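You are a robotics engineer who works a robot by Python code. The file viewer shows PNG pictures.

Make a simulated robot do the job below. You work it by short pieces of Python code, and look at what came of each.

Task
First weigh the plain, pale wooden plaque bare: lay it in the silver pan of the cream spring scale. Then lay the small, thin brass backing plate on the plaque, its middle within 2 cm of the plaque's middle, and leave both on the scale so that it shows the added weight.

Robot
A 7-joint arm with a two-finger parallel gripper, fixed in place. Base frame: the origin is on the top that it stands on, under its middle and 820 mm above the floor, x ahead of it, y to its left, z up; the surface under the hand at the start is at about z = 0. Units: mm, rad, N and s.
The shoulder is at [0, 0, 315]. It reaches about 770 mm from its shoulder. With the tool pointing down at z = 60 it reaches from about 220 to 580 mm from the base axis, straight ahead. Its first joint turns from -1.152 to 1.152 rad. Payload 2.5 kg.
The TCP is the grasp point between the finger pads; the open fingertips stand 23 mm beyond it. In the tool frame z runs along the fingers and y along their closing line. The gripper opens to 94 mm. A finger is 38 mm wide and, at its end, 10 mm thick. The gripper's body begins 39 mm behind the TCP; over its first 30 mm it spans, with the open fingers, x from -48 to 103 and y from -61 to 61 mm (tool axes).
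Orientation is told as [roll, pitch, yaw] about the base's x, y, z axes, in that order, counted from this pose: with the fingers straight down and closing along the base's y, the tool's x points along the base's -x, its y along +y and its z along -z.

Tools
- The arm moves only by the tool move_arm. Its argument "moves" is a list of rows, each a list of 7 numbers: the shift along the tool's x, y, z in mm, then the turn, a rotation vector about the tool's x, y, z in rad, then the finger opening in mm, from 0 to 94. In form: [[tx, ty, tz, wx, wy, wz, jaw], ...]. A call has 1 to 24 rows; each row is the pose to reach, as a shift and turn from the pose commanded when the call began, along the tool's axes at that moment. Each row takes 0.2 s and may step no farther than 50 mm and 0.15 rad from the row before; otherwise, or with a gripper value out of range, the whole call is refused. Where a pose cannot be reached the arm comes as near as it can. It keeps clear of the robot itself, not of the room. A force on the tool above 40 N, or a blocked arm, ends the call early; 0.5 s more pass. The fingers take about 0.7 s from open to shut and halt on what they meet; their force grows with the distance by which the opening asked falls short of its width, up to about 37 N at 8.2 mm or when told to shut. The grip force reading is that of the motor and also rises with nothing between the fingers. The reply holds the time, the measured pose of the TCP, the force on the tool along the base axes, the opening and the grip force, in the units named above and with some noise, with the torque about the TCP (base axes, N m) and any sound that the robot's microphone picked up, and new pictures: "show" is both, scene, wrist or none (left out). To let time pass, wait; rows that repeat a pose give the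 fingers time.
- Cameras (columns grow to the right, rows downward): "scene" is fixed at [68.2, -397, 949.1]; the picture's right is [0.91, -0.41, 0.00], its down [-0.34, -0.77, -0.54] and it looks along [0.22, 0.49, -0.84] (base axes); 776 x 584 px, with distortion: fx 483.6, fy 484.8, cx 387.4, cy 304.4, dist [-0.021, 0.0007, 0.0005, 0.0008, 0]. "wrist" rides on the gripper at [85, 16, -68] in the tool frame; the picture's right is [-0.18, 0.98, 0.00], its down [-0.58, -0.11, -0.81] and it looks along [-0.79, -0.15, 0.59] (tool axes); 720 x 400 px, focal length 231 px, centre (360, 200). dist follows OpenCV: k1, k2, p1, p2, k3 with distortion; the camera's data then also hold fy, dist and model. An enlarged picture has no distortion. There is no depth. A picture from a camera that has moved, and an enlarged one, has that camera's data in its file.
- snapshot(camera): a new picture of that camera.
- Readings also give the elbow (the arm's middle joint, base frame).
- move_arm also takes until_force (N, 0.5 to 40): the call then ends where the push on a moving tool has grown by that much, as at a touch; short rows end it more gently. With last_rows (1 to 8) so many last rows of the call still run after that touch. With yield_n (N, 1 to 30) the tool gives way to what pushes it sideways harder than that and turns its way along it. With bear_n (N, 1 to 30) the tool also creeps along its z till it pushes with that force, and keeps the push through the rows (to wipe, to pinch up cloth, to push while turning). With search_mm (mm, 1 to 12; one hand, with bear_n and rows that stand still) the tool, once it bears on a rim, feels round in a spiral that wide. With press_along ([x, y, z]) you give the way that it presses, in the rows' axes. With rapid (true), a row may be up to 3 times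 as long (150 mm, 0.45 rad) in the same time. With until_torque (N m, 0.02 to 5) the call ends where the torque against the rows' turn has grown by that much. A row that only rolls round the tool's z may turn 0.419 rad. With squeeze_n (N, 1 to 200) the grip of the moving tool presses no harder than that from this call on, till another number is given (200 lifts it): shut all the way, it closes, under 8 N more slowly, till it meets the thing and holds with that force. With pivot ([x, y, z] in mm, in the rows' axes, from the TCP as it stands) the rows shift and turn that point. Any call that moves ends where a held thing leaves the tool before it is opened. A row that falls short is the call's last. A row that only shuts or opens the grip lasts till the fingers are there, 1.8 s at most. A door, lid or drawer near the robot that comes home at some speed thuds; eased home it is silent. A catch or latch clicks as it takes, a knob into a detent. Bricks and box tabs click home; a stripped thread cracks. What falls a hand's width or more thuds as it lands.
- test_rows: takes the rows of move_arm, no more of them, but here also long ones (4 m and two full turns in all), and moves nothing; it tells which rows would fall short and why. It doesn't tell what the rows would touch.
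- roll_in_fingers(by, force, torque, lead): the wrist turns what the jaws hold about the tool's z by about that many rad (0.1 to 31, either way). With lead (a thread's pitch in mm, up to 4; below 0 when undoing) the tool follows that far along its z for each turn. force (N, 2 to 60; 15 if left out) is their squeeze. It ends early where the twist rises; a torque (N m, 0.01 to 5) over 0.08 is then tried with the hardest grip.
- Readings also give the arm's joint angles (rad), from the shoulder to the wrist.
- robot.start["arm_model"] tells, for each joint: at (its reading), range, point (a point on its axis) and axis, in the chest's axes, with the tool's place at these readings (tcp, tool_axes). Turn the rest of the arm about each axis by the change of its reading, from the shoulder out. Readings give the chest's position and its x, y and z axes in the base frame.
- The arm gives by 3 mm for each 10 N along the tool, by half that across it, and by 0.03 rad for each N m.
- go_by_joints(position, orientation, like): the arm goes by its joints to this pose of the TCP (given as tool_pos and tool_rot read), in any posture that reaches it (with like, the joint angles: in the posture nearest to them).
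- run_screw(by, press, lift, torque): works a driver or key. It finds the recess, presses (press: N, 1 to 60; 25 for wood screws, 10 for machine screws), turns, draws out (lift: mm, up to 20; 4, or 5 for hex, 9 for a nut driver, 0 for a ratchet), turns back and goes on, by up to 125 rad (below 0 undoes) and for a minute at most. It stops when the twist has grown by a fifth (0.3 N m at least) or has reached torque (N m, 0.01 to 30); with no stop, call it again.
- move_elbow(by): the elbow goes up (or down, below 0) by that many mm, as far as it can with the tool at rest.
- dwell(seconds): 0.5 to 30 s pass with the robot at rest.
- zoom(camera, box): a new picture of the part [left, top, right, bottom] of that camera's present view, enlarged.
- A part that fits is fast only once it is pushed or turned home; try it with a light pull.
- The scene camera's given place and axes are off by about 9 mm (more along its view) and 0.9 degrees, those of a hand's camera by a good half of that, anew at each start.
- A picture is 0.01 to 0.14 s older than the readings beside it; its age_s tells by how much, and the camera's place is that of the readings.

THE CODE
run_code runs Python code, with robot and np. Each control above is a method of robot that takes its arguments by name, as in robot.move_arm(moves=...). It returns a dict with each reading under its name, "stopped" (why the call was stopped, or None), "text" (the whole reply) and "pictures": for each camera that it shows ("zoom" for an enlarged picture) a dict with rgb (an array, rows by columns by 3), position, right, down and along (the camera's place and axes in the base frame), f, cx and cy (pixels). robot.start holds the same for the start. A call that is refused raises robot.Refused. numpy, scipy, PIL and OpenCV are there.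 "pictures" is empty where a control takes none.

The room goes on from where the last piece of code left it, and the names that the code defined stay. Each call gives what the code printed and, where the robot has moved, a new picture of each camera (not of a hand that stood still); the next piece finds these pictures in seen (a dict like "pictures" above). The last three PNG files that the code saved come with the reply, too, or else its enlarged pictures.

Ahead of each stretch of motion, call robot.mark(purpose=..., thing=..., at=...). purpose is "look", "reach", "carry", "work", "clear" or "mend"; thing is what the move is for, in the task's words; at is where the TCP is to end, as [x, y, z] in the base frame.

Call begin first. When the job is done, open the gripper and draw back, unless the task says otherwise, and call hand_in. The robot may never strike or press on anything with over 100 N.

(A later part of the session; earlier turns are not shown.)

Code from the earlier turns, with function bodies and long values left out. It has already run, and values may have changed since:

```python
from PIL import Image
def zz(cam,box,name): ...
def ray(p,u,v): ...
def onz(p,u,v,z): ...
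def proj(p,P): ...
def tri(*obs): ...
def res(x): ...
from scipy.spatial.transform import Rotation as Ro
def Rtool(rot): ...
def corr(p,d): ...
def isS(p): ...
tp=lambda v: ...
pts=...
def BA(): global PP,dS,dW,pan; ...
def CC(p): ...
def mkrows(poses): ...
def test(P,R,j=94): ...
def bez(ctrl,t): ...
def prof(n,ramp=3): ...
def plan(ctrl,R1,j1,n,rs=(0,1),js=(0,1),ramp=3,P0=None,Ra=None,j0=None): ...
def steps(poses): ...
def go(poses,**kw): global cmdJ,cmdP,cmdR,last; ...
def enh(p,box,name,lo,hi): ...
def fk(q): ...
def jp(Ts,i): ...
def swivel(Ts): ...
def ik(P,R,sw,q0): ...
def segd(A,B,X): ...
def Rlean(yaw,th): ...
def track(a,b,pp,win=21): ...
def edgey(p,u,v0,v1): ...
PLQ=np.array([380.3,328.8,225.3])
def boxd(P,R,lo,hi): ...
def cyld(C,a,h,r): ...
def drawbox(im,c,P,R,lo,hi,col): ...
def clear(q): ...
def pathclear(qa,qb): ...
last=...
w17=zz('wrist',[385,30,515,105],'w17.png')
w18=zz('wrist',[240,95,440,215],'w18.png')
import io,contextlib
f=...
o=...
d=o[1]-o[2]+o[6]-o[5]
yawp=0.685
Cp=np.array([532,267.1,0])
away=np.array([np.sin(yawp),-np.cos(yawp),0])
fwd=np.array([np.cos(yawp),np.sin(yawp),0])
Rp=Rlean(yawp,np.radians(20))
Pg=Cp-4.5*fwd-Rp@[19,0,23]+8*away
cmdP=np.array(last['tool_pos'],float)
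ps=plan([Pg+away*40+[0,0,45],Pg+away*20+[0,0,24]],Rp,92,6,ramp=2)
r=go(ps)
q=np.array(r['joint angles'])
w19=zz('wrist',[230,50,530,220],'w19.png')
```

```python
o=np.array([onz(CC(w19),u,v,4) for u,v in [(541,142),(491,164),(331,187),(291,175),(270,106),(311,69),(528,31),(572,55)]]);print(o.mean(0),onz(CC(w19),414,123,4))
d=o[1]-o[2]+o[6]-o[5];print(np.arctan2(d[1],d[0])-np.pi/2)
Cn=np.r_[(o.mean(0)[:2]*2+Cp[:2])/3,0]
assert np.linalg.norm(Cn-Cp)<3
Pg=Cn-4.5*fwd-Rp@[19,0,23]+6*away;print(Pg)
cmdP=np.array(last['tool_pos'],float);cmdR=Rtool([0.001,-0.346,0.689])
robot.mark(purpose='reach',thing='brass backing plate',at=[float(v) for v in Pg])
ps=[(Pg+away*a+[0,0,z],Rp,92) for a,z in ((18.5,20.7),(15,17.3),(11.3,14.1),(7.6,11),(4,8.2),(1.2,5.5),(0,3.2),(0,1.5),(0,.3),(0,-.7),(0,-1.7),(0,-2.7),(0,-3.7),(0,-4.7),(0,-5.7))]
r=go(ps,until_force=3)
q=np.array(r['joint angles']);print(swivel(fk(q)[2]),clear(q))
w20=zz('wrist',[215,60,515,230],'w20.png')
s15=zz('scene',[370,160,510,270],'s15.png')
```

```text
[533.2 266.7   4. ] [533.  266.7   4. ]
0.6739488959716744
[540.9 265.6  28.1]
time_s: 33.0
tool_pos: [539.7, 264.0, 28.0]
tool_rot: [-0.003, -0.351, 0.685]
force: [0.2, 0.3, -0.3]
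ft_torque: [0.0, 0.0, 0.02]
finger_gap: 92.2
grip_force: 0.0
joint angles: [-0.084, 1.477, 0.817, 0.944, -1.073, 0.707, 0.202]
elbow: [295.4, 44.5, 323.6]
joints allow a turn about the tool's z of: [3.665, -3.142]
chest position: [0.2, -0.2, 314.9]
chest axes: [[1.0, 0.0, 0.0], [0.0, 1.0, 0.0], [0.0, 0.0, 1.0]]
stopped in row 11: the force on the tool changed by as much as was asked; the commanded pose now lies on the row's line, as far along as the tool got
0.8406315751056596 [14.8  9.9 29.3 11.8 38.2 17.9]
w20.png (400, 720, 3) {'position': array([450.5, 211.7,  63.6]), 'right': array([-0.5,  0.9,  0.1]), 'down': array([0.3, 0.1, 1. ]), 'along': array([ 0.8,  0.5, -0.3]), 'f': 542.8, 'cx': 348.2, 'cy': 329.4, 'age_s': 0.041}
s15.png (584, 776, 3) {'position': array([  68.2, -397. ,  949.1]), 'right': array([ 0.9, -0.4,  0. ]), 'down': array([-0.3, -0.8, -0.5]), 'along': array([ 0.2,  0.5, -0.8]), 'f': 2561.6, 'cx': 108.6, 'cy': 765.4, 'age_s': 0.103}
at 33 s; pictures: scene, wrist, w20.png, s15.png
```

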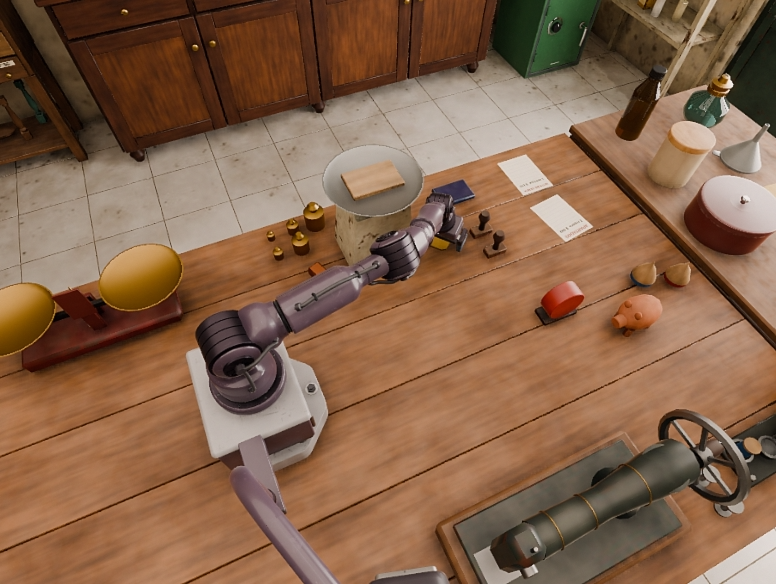

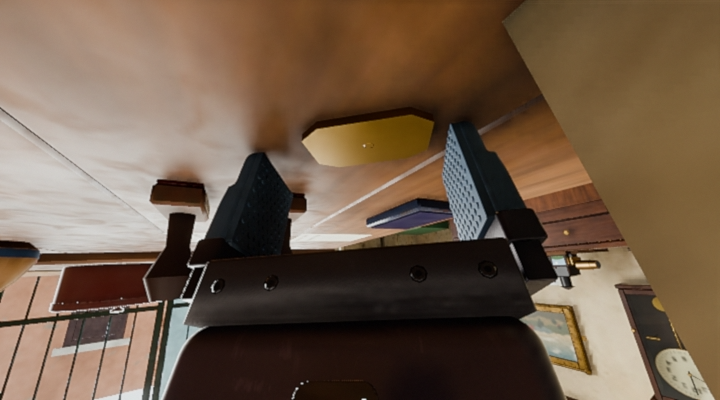

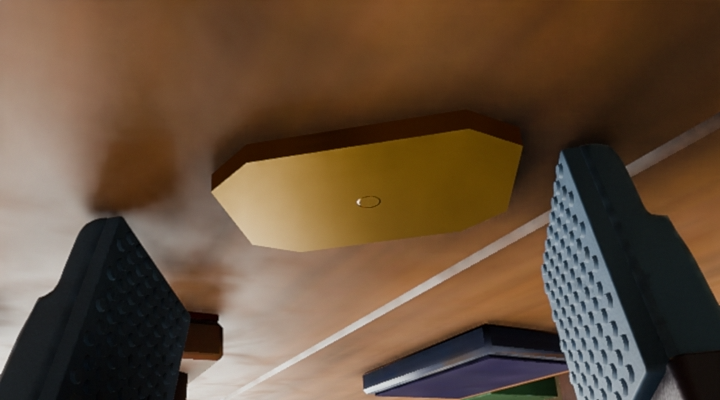

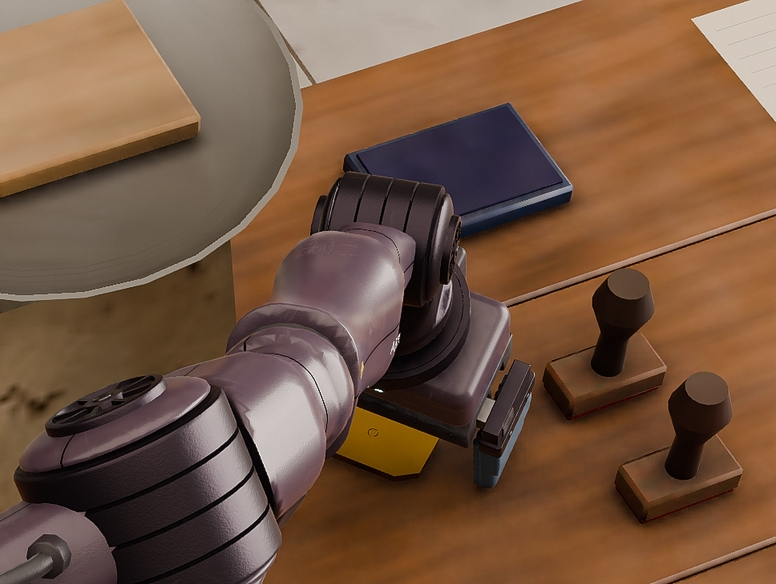

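```python
T5=np.array(last['tool_pos']);RT5=Rtool(last['tool_rot']);c=CC(w20)
K=T5+RT5@[19,0,23]
o=np.array([onz(c,u,v,4) for u,v in [(508,210),(461,231),(300,252),(252,243),(212,191),(246,163),(468,128),(523,146),(369,202)]])
print(K);print(np.c_[(o-K)@fwd,(o-K)@away])
for u,v,y in ((560,151,46.1),(121,217,-46.1)):
    oo,d=ray(c,u,v);oo=RT5.T@(oo-T5);d=RT5.T@d;X=oo+d*(y-oo[1])/d[1];Xb=T5+RT5@X;print(X,(Xb-K)@fwd,Xb[2],(onz(c,u,v,.7)-K)@fwd,(onz(c,u,v,.7)-K)@away)
```

```text
[532.1 257.7  -0.1]
[[ 18.6 -36.8]
 [ 26.2 -26.6]
 [ 26.2  13.3]
 [ 17.9  22.9]
 [ -6.3  22.6]
 [-13.6  13. ]
 [-13.6 -26.7]
 [ -5.7 -36.9]
 [  6.5  -6.9]]
[14.6 46.1 24.8] 4.794773131900484 -0.3898268108505647 3.037476193426587 -45.57481836317818
[ 17.8 -46.1  20.5] 0.1620192257014035 2.772684817676417 3.520469433121433 48.27866564928722
at 33 s; pictures: none, as the robot has not moved
```

```python
robot.mark(purpose='reach',thing='brass backing plate',at=[float(v) for v in cmdP])
r=go([(cmdP,cmdR,0)],squeeze_n=14)
h0=zz('wrist',[270,80,470,190],'h0.png')
T6=np.array(last['tool_pos']);RT6=Rtool(last['tool_rot'])
if 56<r['finger_gap']<62:
    P=cmdP.copy()
    robot.mark(purpose='carry',thing='brass backing plate',at=[float(v) for v in P+away*26+[0,0,20]])
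    r=go([(P+away*a+[0,0,z],cmdR,0) for a,z in ((1.5,3),(7,8),(15,13.5),(22,18),(26,20))])
    h1=zz('wrist',[270,80,470,190],'h1.png')
```

```text
time_s: 35.9
tool_pos: [541.8, 265.1, 28.5]
tool_rot: [-0.004, -0.351, 0.682]
force: [0.3, 0.6, -0.2]
mean force: [-0.08, 0.14, 0.07]
ft_torque: [0.0, -0.01, 0.02]
finger_gap: 59.4
grip_force: 11.6
joint angles: [-0.087, 1.478, 0.819, 0.939, -1.07, 0.707, 0.201]
elbow: [300.4, 43.9, 324.7]
joints allow a turn about the tool's z of: [3.665, -3.142]
chest position: [0.2, -0.2, 314.9]
chest axes: [[1.0, 0.0, 0.0], [0.0, 1.0, 0.0], [0.0, 0.0, 1.0]]
h0.png (400, 720, 3) {'position': array([451.8, 212.9,  62.4]), 'right': array([-0.5,  0.9,  0.1]), 'down': array([0.3, 0.1, 1. ]), 'along': array([ 0.8,  0.5, -0.3]), 'f': 830.5, 'cx': 324.0, 'cy': 434.0, 'age_s': 0.038}
time_s: 37.4
tool_pos: [557.1, 244.3, 49.0]
tool_rot: [0.001, -0.353, 0.684]
force: [0.0, 0.3, 0.3]
ft_torque: [-0.04, -0.01, -0.01]
finger_gap: 59.4
grip_force: 10.7
joint angles: [-0.038, 1.454, 0.848, 0.922, -1.035, 0.75, 0.117]
elbow: [296.9, 31.6, 334.4]
joints allow a turn about the tool's z of: [3.665, -3.142]
chest position: [0.2, -0.2, 314.9]
chest axes: [[1.0, 0.0, 0.0], [0.0, 1.0, 0.0], [0.0, 0.0, 1.0]]
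h1.png (400, 720, 3) {'position': array([466.9, 191.6,  85.6]), 'right': array([-0.5,  0.9,  0.1]), 'down': array([0.3, 0.1, 1. ]), 'along': array([ 0.8,  0.5, -0.3]), 'f': 830.5, 'cx': 324.0, 'cy': 434.0, 'age_s': 0.036}
at 37 s; pictures: scene, wrist, h0.png, h1.png
```

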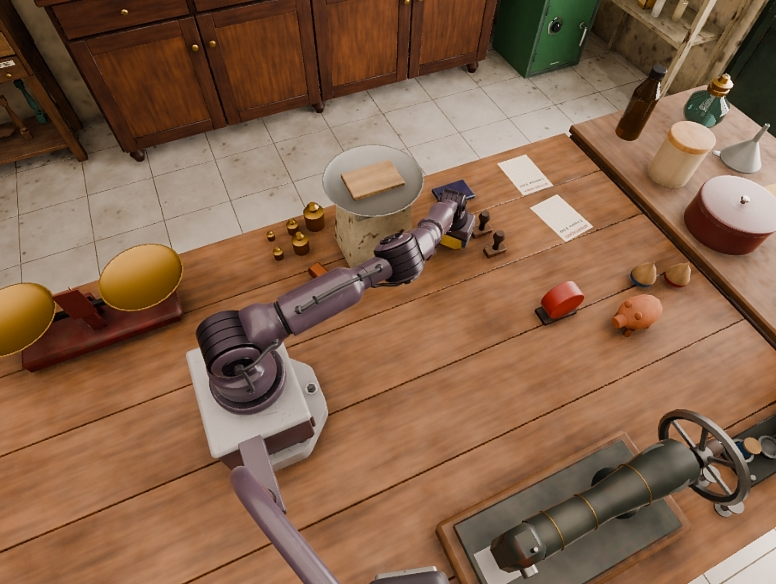

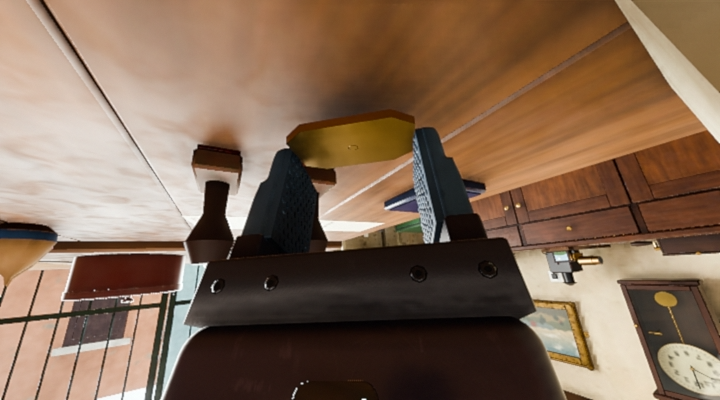

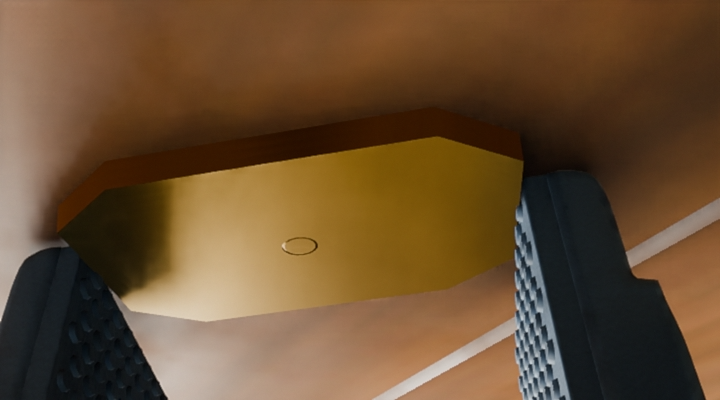

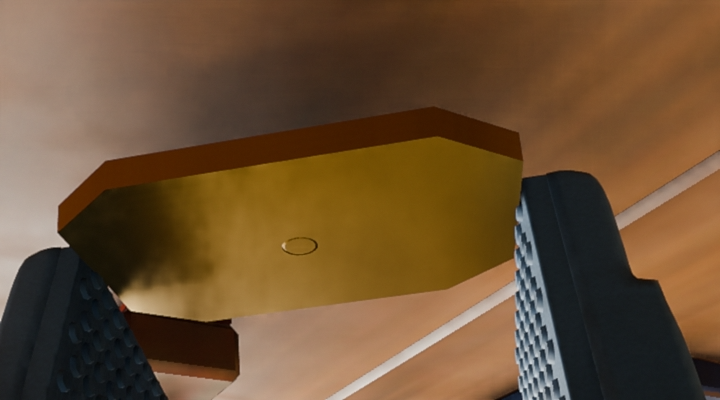

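```python
pc=onz(CC(h0),300,246,4);pc[2]=0
off=RT6.T@(pc-T6);print(off)
Rf=Ro.from_euler('z',np.pi/2-0.682).as_matrix()@Rtool([-0.002,-0.351,0.682])
Pf=PLQ-Rf@off;print(Pf)
ps=plan([[578,185,95],[560,165,300],[480,235,345],Pf+[5,-5,85],Pf+[0,0,14]],Rf,0,20,rs=(.3,.95),ramp=4)
print(steps(ps));q=np.array(last['joint angles'])
for P,R,j in ps:
    q,e=ik(P,R,.8,q);print(P,clear(q),q.round(2).tolist(),round(e,1))
print(robot.test_rows(moves=mkrows(ps))['text'])
```

```text
[15.6  0.3 24.6]
[380.5 334.9 253.8]
(np.float64(27.88316902446955), 0.08290296939055554)
[557.7 239.4  52. ] [42.8 38.9 41.9 40.1 67.  16.1] [-0.04, 1.42, 0.79, 0.94, -0.97, 0.73, 0.09] 0.0
[560.2 231.6  61.3] [51.6 46.5 48.7 45.3 76.3 16.3] [-0.02, 1.4, 0.8, 0.96, -0.96, 0.74, 0.08] 0.0
[562.4 222.1  77.1] [63.7 55.3 57.4 55.6 88.1 17.9] [0.01, 1.37, 0.81, 0.99, -0.95, 0.75, 0.07] 0.0
[563.2 212.7 100. ] [78.7 64.  65.6 51.  79.1 16.7] [0.05, 1.31, 0.83, 1.03, -0.94, 0.78, 0.06] 0.0
[561.8 205.5 126.9] [95.4 77.5 70.7 40.6 71.5 40.4] [0.08, 1.25, 0.85, 1.07, -0.92, 0.81, 0.06] 0.0
[558.2 201.2 154.2] [113.1  94.7  75.5  38.5  69.6  47.8] [0.11, 1.19, 0.88, 1.12, -0.91, 0.84, 0.06] 0.0
[552.4 199.7 181.5] [132.3 114.7  86.4  37.2  68.5  34.9] [0.14, 1.14, 0.91, 1.15, -0.88, 0.88, 0.04] 0.0
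[544.4 201.  208.1] [153.2 137.2 102.5  36.6  72.   30.6] [0.16, 1.08, 0.94, 1.17, -0.82, 0.92, -0.06] 0.0
[533.9 205.2 233.6] [172.7 158.8 119.7  48.   80.   21.1] [0.18, 1.03, 0.97, 1.19, -0.77, 0.96, -0.15] 0.0
[521.1 212.5 257.3] [190.2 178.9 136.5  65.4  90.5  10.6] [0.19, 0.99, 1.0, 1.21, -0.73, 1.0, -0.23] 0.0
[505.8 222.9 278.1] [205.3 196.7 151.6  83.7 101.3  26.5] [0.19, 0.95, 1.03, 1.24, -0.69, 1.03, -0.29] 0.0
[488.3 236.2 295.2] [217.3 211.7 164.  100.5 110.5  43.7] [0.19, 0.91, 1.07, 1.26, -0.66, 1.06, -0.34] 0.0
[469.1 252.1 307.7] [226.  222.  172.8 112.  116.8  53.1] [0.18, 0.88, 1.1, 1.29, -0.64, 1.08, -0.38] 0.0
[448.9 269.8 315. ] [230.9 225.9 177.6 117.5 118.7  60.4] [0.16, 0.86, 1.12, 1.32, -0.62, 1.09, -0.41] 0.0
[428.4 288.6 316.4] [231.1 224.3 178.3 118.7 115.3  61.8] [0.13, 0.85, 1.14, 1.35, -0.61, 1.09, -0.44] 0.0
[408.6 307.4 311.1] [224.1 217.9 170.7 113.5 106.2  56.5] [0.1, 0.85, 1.14, 1.38, -0.61, 1.07, -0.47] 0.0
[393.  322.5 299.4] [212.  203.8 158.3 101.7  92.2  44.8] [0.07, 0.86, 1.14, 1.41, -0.61, 1.05, -0.5] 0.0
[384.4 331.  285.4] [198.3 189.2 144.6  87.7  77.3  30.9] [0.05, 0.87, 1.12, 1.43, -0.62, 1.02, -0.52] 0.0
[381.2 334.2 273.9] [186.7 177.8 133.3  76.2  65.5  19.4] [0.04, 0.89, 1.11, 1.45, -0.64, 0.99, -0.5] 0.0
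[380.5 334.9 267.8] [180.6 171.7 127.2  70.1  59.4  13.2] [0.03, 0.89, 1.11, 1.46, -0.64, 0.97, -0.49] 0.0
every row is in reach
at 37 s; pictures: scene, wrist
```

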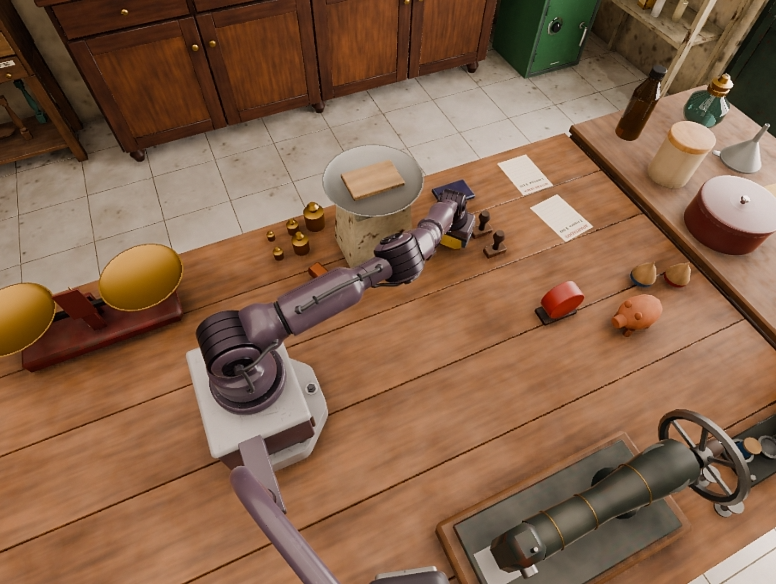

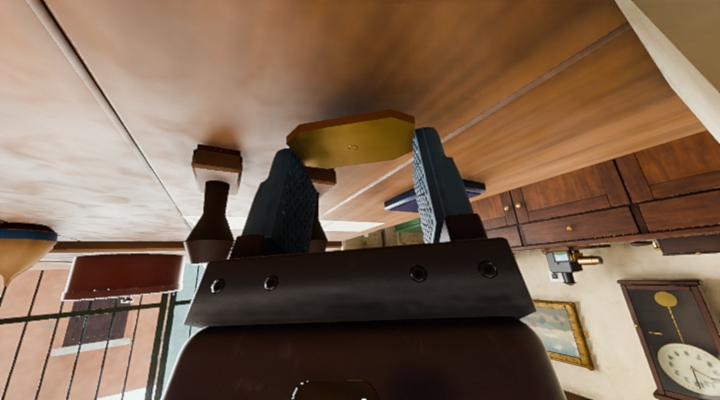

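```python
ps=plan([[570,188,105],[565,150,300],[495,215,355],Pf+[5,-5,80],Pf+[0,0,12]],Rf,0,21,rs=(.3,.95),ramp=4)
q=np.array(last['joint angles']);cl=[]
for P,R,j in ps[:-3]:
    q,e=ik(P,R,.8,q);cl.append(clear(q))
print(np.min(cl,0));assert np.min(cl)>14
robot.mark(purpose='carry',thing='brass backing plate',at=[float(v) for v in Pf])
r=go(ps)
h2=zz('wrist',[270,80,470,190],'h2.png')
s16=zz('scene',[325,140,425,220],'s16.png')
```

```text
[42.1 38.1 41.1 39.4 66.4 16.8]
time_s: 42.2
tool_pos: [381.2, 336.1, 266.0]
tool_rot: [-0.001, -0.353, 1.569]
force: [-0.5, -0.6, -0.8]
ft_torque: [0.01, -0.03, 0.01]
finger_gap: 59.4
grip_force: 11.0
joint angles: [0.087, 1.014, 1.278, 1.457, -0.843, 1.056, -0.386]
elbow: [260.2, 3.9, 466.8]
joints allow a turn about the tool's z of: [4.189, -2.793]
chest position: [0.2, -0.2, 314.9]
chest axes: [[1.0, 0.0, 0.0], [0.0, 1.0, 0.0], [0.0, 0.0, 1.0]]
h2.png (400, 720, 3) {'position': array([365.3, 232.8, 301.6]), 'right': array([-1. ,  0.2,  0.1]), 'down': array([0.1, 0.3, 1. ]), 'along': array([ 0.2,  0.9, -0.3]), 'f': 830.5, 'cx': 324.0, 'cy': 434.0, 'age_s': 0.046}
s16.png (584, 776, 3) {'position': array([  68.2, -397. ,  949.1]), 'right': array([ 0.9, -0.4,  0. ]), 'down': array([-0.3, -0.8, -0.5]), 'along': array([ 0.2,  0.5, -0.8]), 'f': 3514.3, 'cx': 478.9, 'cy': 1195.9, 'age_s': 0.074}
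at 42 s; pictures: scene, wrist, h2.png, s16.png
```

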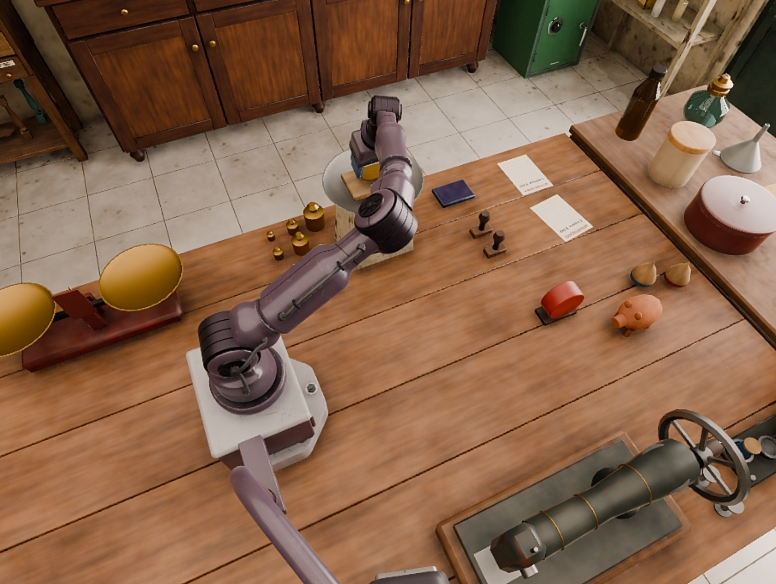

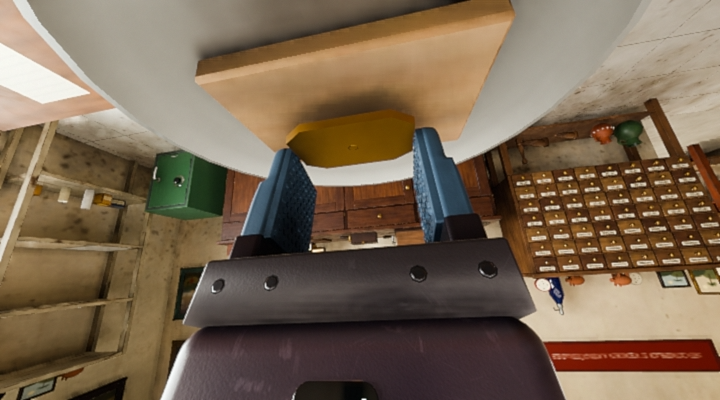

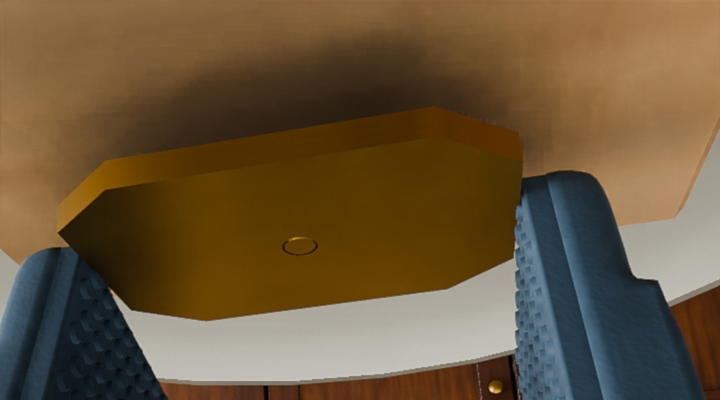

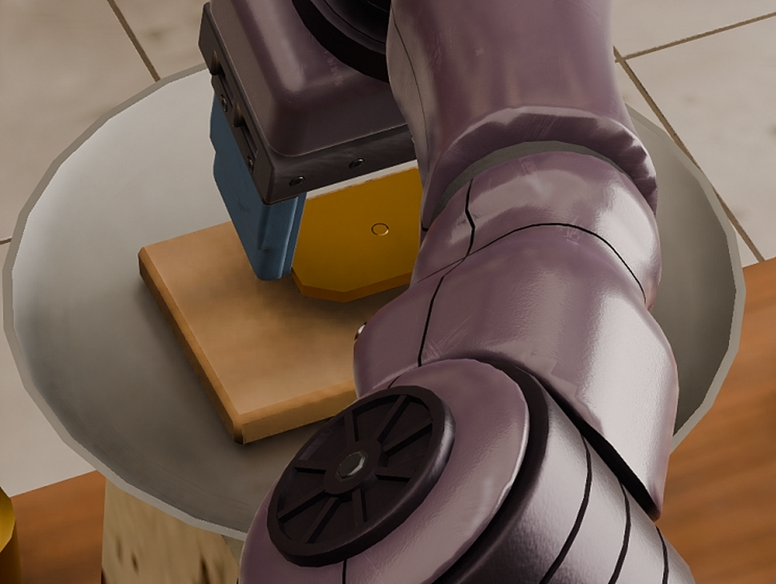

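```python
print(onz(CC(s16),380,229,241.5),PLQ)
cmdP=np.array(last['tool_pos'],float)
robot.mark(purpose='carry',thing='brass backing plate',at=[float(v) for v in Pf])
ps=[(Pf+[0,0,z],cmdR,0) for z in (9,5.5,3,1.5,.3,-.7,-1.7,-2.7,-3.5)]
r=go(ps,until_force=2)
h3=zz('wrist',[270,80,470,190],'h3.png')
s17=zz('scene',[325,140,425,220],'s17.png')
```

```text
[383.2 329.  241.5] [380.3 328.8 225.3]
time_s: 44.6
tool_pos: [380.6, 335.7, 253.3]
tool_rot: [-0.001, -0.353, 1.569]
force: [-0.9, 0.8, 1.1]
ft_torque: [-0.02, -0.03, -0.02]
finger_gap: 59.4
grip_force: 10.9
joint angles: [0.086, 1.026, 1.257, 1.475, -0.855, 1.025, -0.38]
elbow: [261.1, 1.9, 464.0]
joints allow a turn about the tool's z of: [4.363, -2.793]
chest position: [0.2, -0.2, 314.9]
chest axes: [[1.0, 0.0, 0.0], [0.0, 1.0, 0.0], [0.0, 0.0, 1.0]]
stopped in row 9: the force on the tool changed by as much as was asked; the commanded pose now lies on the row's line, as far along as the tool got
h3.png (400, 720, 3) {'position': array([366.4, 232.2, 287.3]), 'right': array([-1. ,  0.2,  0.1]), 'down': array([0.1, 0.3, 1. ]), 'along': array([ 0.2,  0.9, -0.3]), 'f': 830.5, 'cx': 324.0, 'cy': 434.0, 'age_s': 0.04}
s17.png (584, 776, 3) {'position': array([  68.2, -397. ,  949.1]), 'right': array([ 0.9, -0.4,  0. ]), 'down': array([-0.3, -0.8, -0.5]), 'along': array([ 0.2,  0.5, -0.8]), 'f': 3514.3, 'cx': 478.9, 'cy': 1195.9, 'age_s': 0.101}
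at 45 s; pictures: scene, wrist, h3.png, s17.png
```

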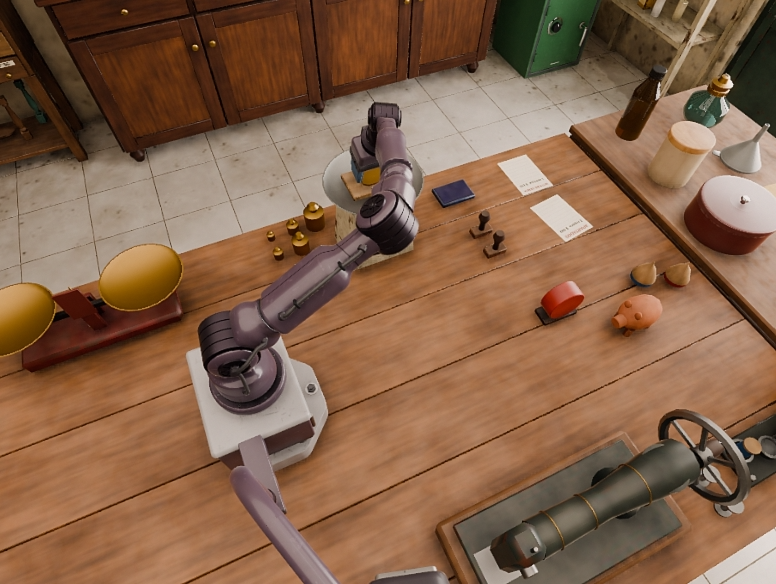

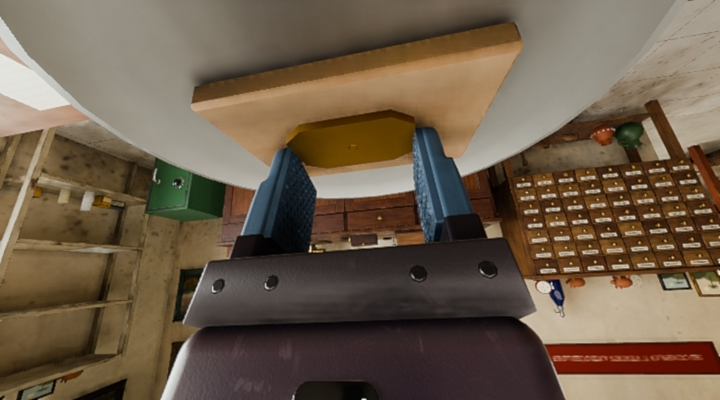

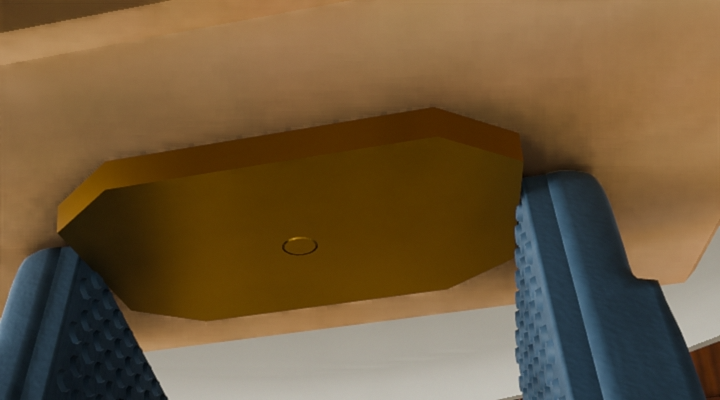

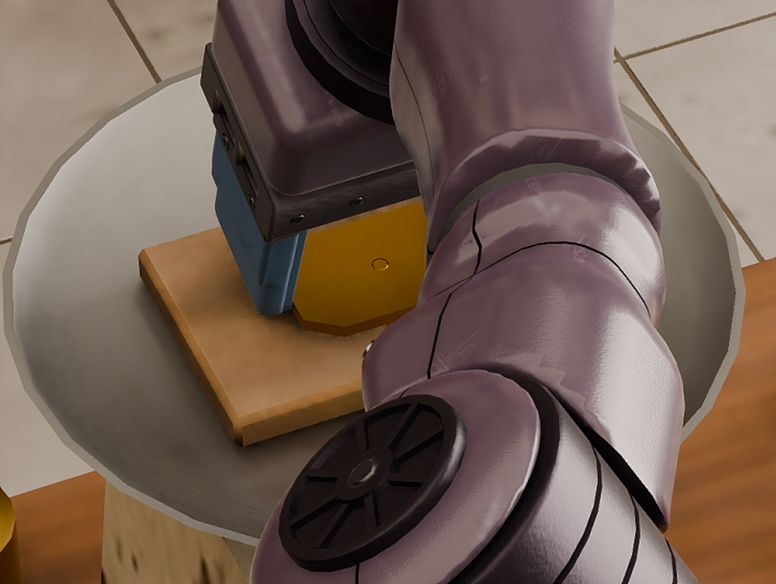

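```python
P=cmdP.copy();Pe=P+[0,-75,125]
robot.mark(purpose='clear',thing='brass backing plate',at=[float(v) for v in Pe])
r=go([(P,cmdR,76)])
assert r['finger_gap']>68
r=go(plan([P+[0,0,60],Pe],cmdR,94,7,js=(.1,.8)))
f1=zz('wrist',[220,0,480,145],'f1.png')
f2=zz('scene',[325,140,425,220],'f2.png')
```

```text
time_s: 45.2
tool_pos: [380.6, 335.7, 253.4]
tool_rot: [-0.001, -0.352, 1.569]
force: [0.0, -0.4, -0.6]
mean force: [0.2, 0.55, 0.24]
ft_torque: [0.01, 0.0, 0.04]
finger_gap: 76.5
grip_force: 0.0
joint angles: [0.086, 1.026, 1.257, 1.475, -0.853, 1.025, -0.382]
elbow: [261.1, 1.9, 464.0]
joints allow a turn about the tool's z of: [4.363, -2.793]
chest position: [0.2, -0.2, 314.9]
chest axes: [[1.0, 0.0, 0.0], [0.0, 1.0, 0.0], [0.0, 0.0, 1.0]]
time_s: 47.0
tool_pos: [380.0, 260.2, 379.0]
tool_rot: [-0.003, -0.353, 1.569]
force: [0.1, 0.7, 0.5]
ft_torque: [0.03, -0.03, -0.01]
finger_gap: 93.6
grip_force: 0.1
joint angles: [0.361, 0.836, 1.492, 1.457, -0.663, 1.278, -0.518]
elbow: [218.7, -50.9, 514.1]
joints allow a turn about the tool's z of: [4.014, -2.793]
chest position: [0.2, -0.2, 314.9]
chest axes: [[1.0, 0.0, 0.0], [0.0, 1.0, 0.0], [0.0, 0.0, 1.0]]
f1.png (400, 720, 3) {'position': array([364.1, 156.4, 412.3]), 'right': array([-1. ,  0.2,  0.1]), 'down': array([0.1, 0.3, 1. ]), 'along': array([ 0.2,  0.9, -0.3]), 'f': 636.4, 'cx': 387.6, 'cy': 551.7, 'age_s': 0.047}
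f2.png (584, 776, 3) {'position': array([  68.2, -397. ,  949.1]), 'right': array([ 0.9, -0.4,  0. ]), 'down': array([-0.3, -0.8, -0.5]), 'along': array([ 0.2,  0.5, -0.8]), 'f': 3514.3, 'cx': 478.9, 'cy': 1195.9, 'age_s': 0.075}
at 47 s; pictures: scene, wrist, f1.png, f2.png
```

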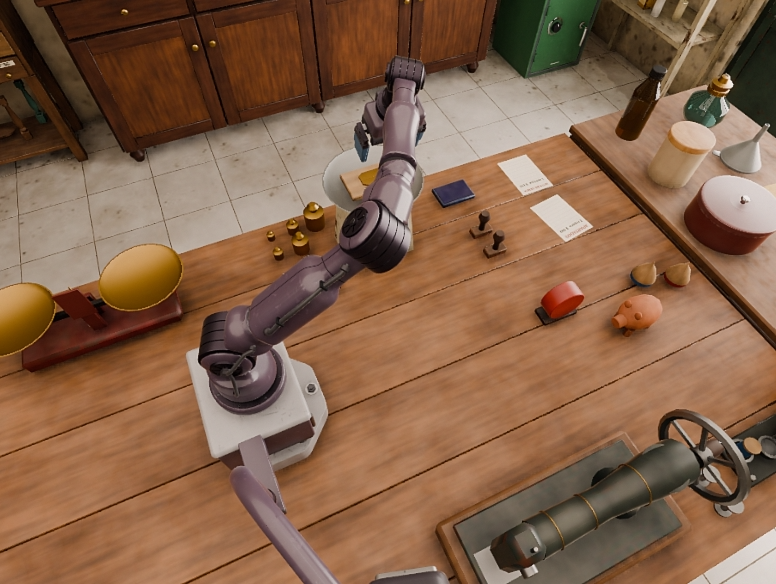

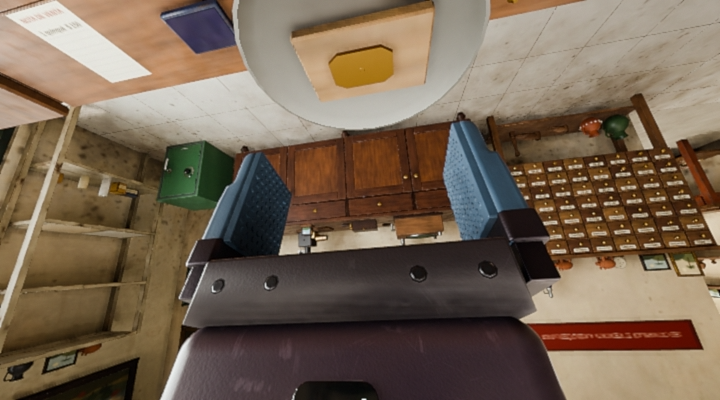

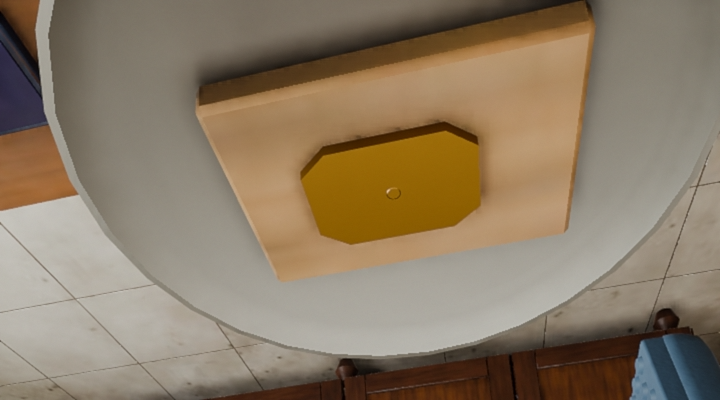

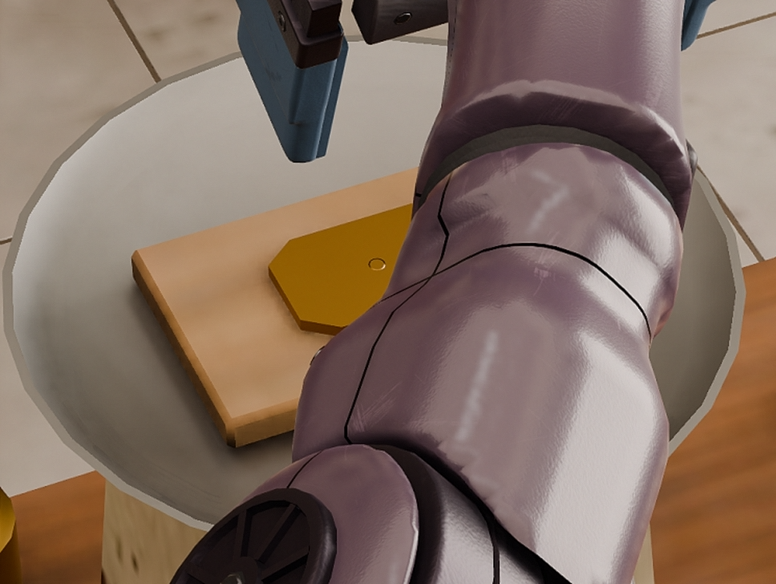

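```python
c=np.array([onz(CC(f1),u,v,224.7) for u,v in [(201,117),(589,34),(566,232),(281,281)]]);b=onz(CC(f1),393,193,228.7)
print(c.mean(0),b,np.linalg.norm((c.mean(0)-b)[:2]),np.linalg.norm(c.mean(0)[:2]-pan[:2]))
A=robot.start['pictures']['scene']['rgb'].astype(int);B=seen['scene']['rgb'].astype(int)
Image.fromarray(np.clip(abs(A-B)*4,0,255).astype(np.uint8)).save('d.png')
```

```text
[376.4 330.7 224.7] [380.9 330.5 228.7] 4.5674183592803015 4.959097243907185
at 47 s; pictures: d.png
```

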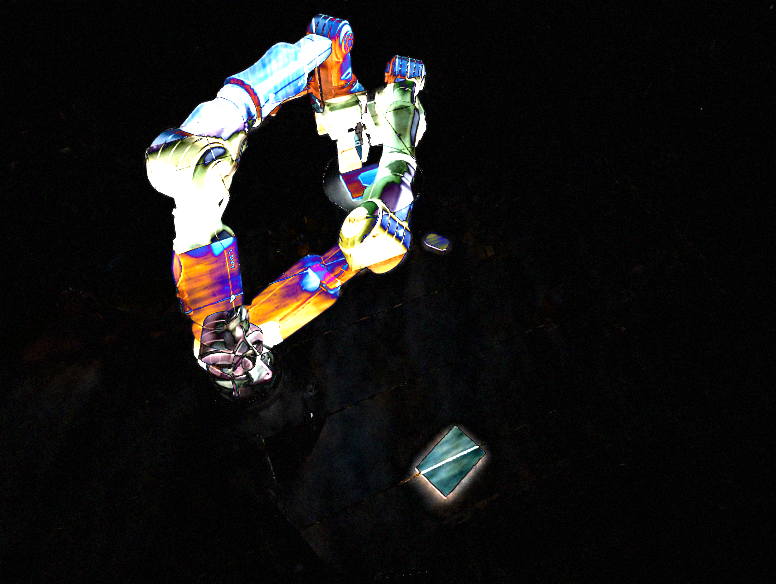

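Request:
hand_in()

```text
Handed in.
```

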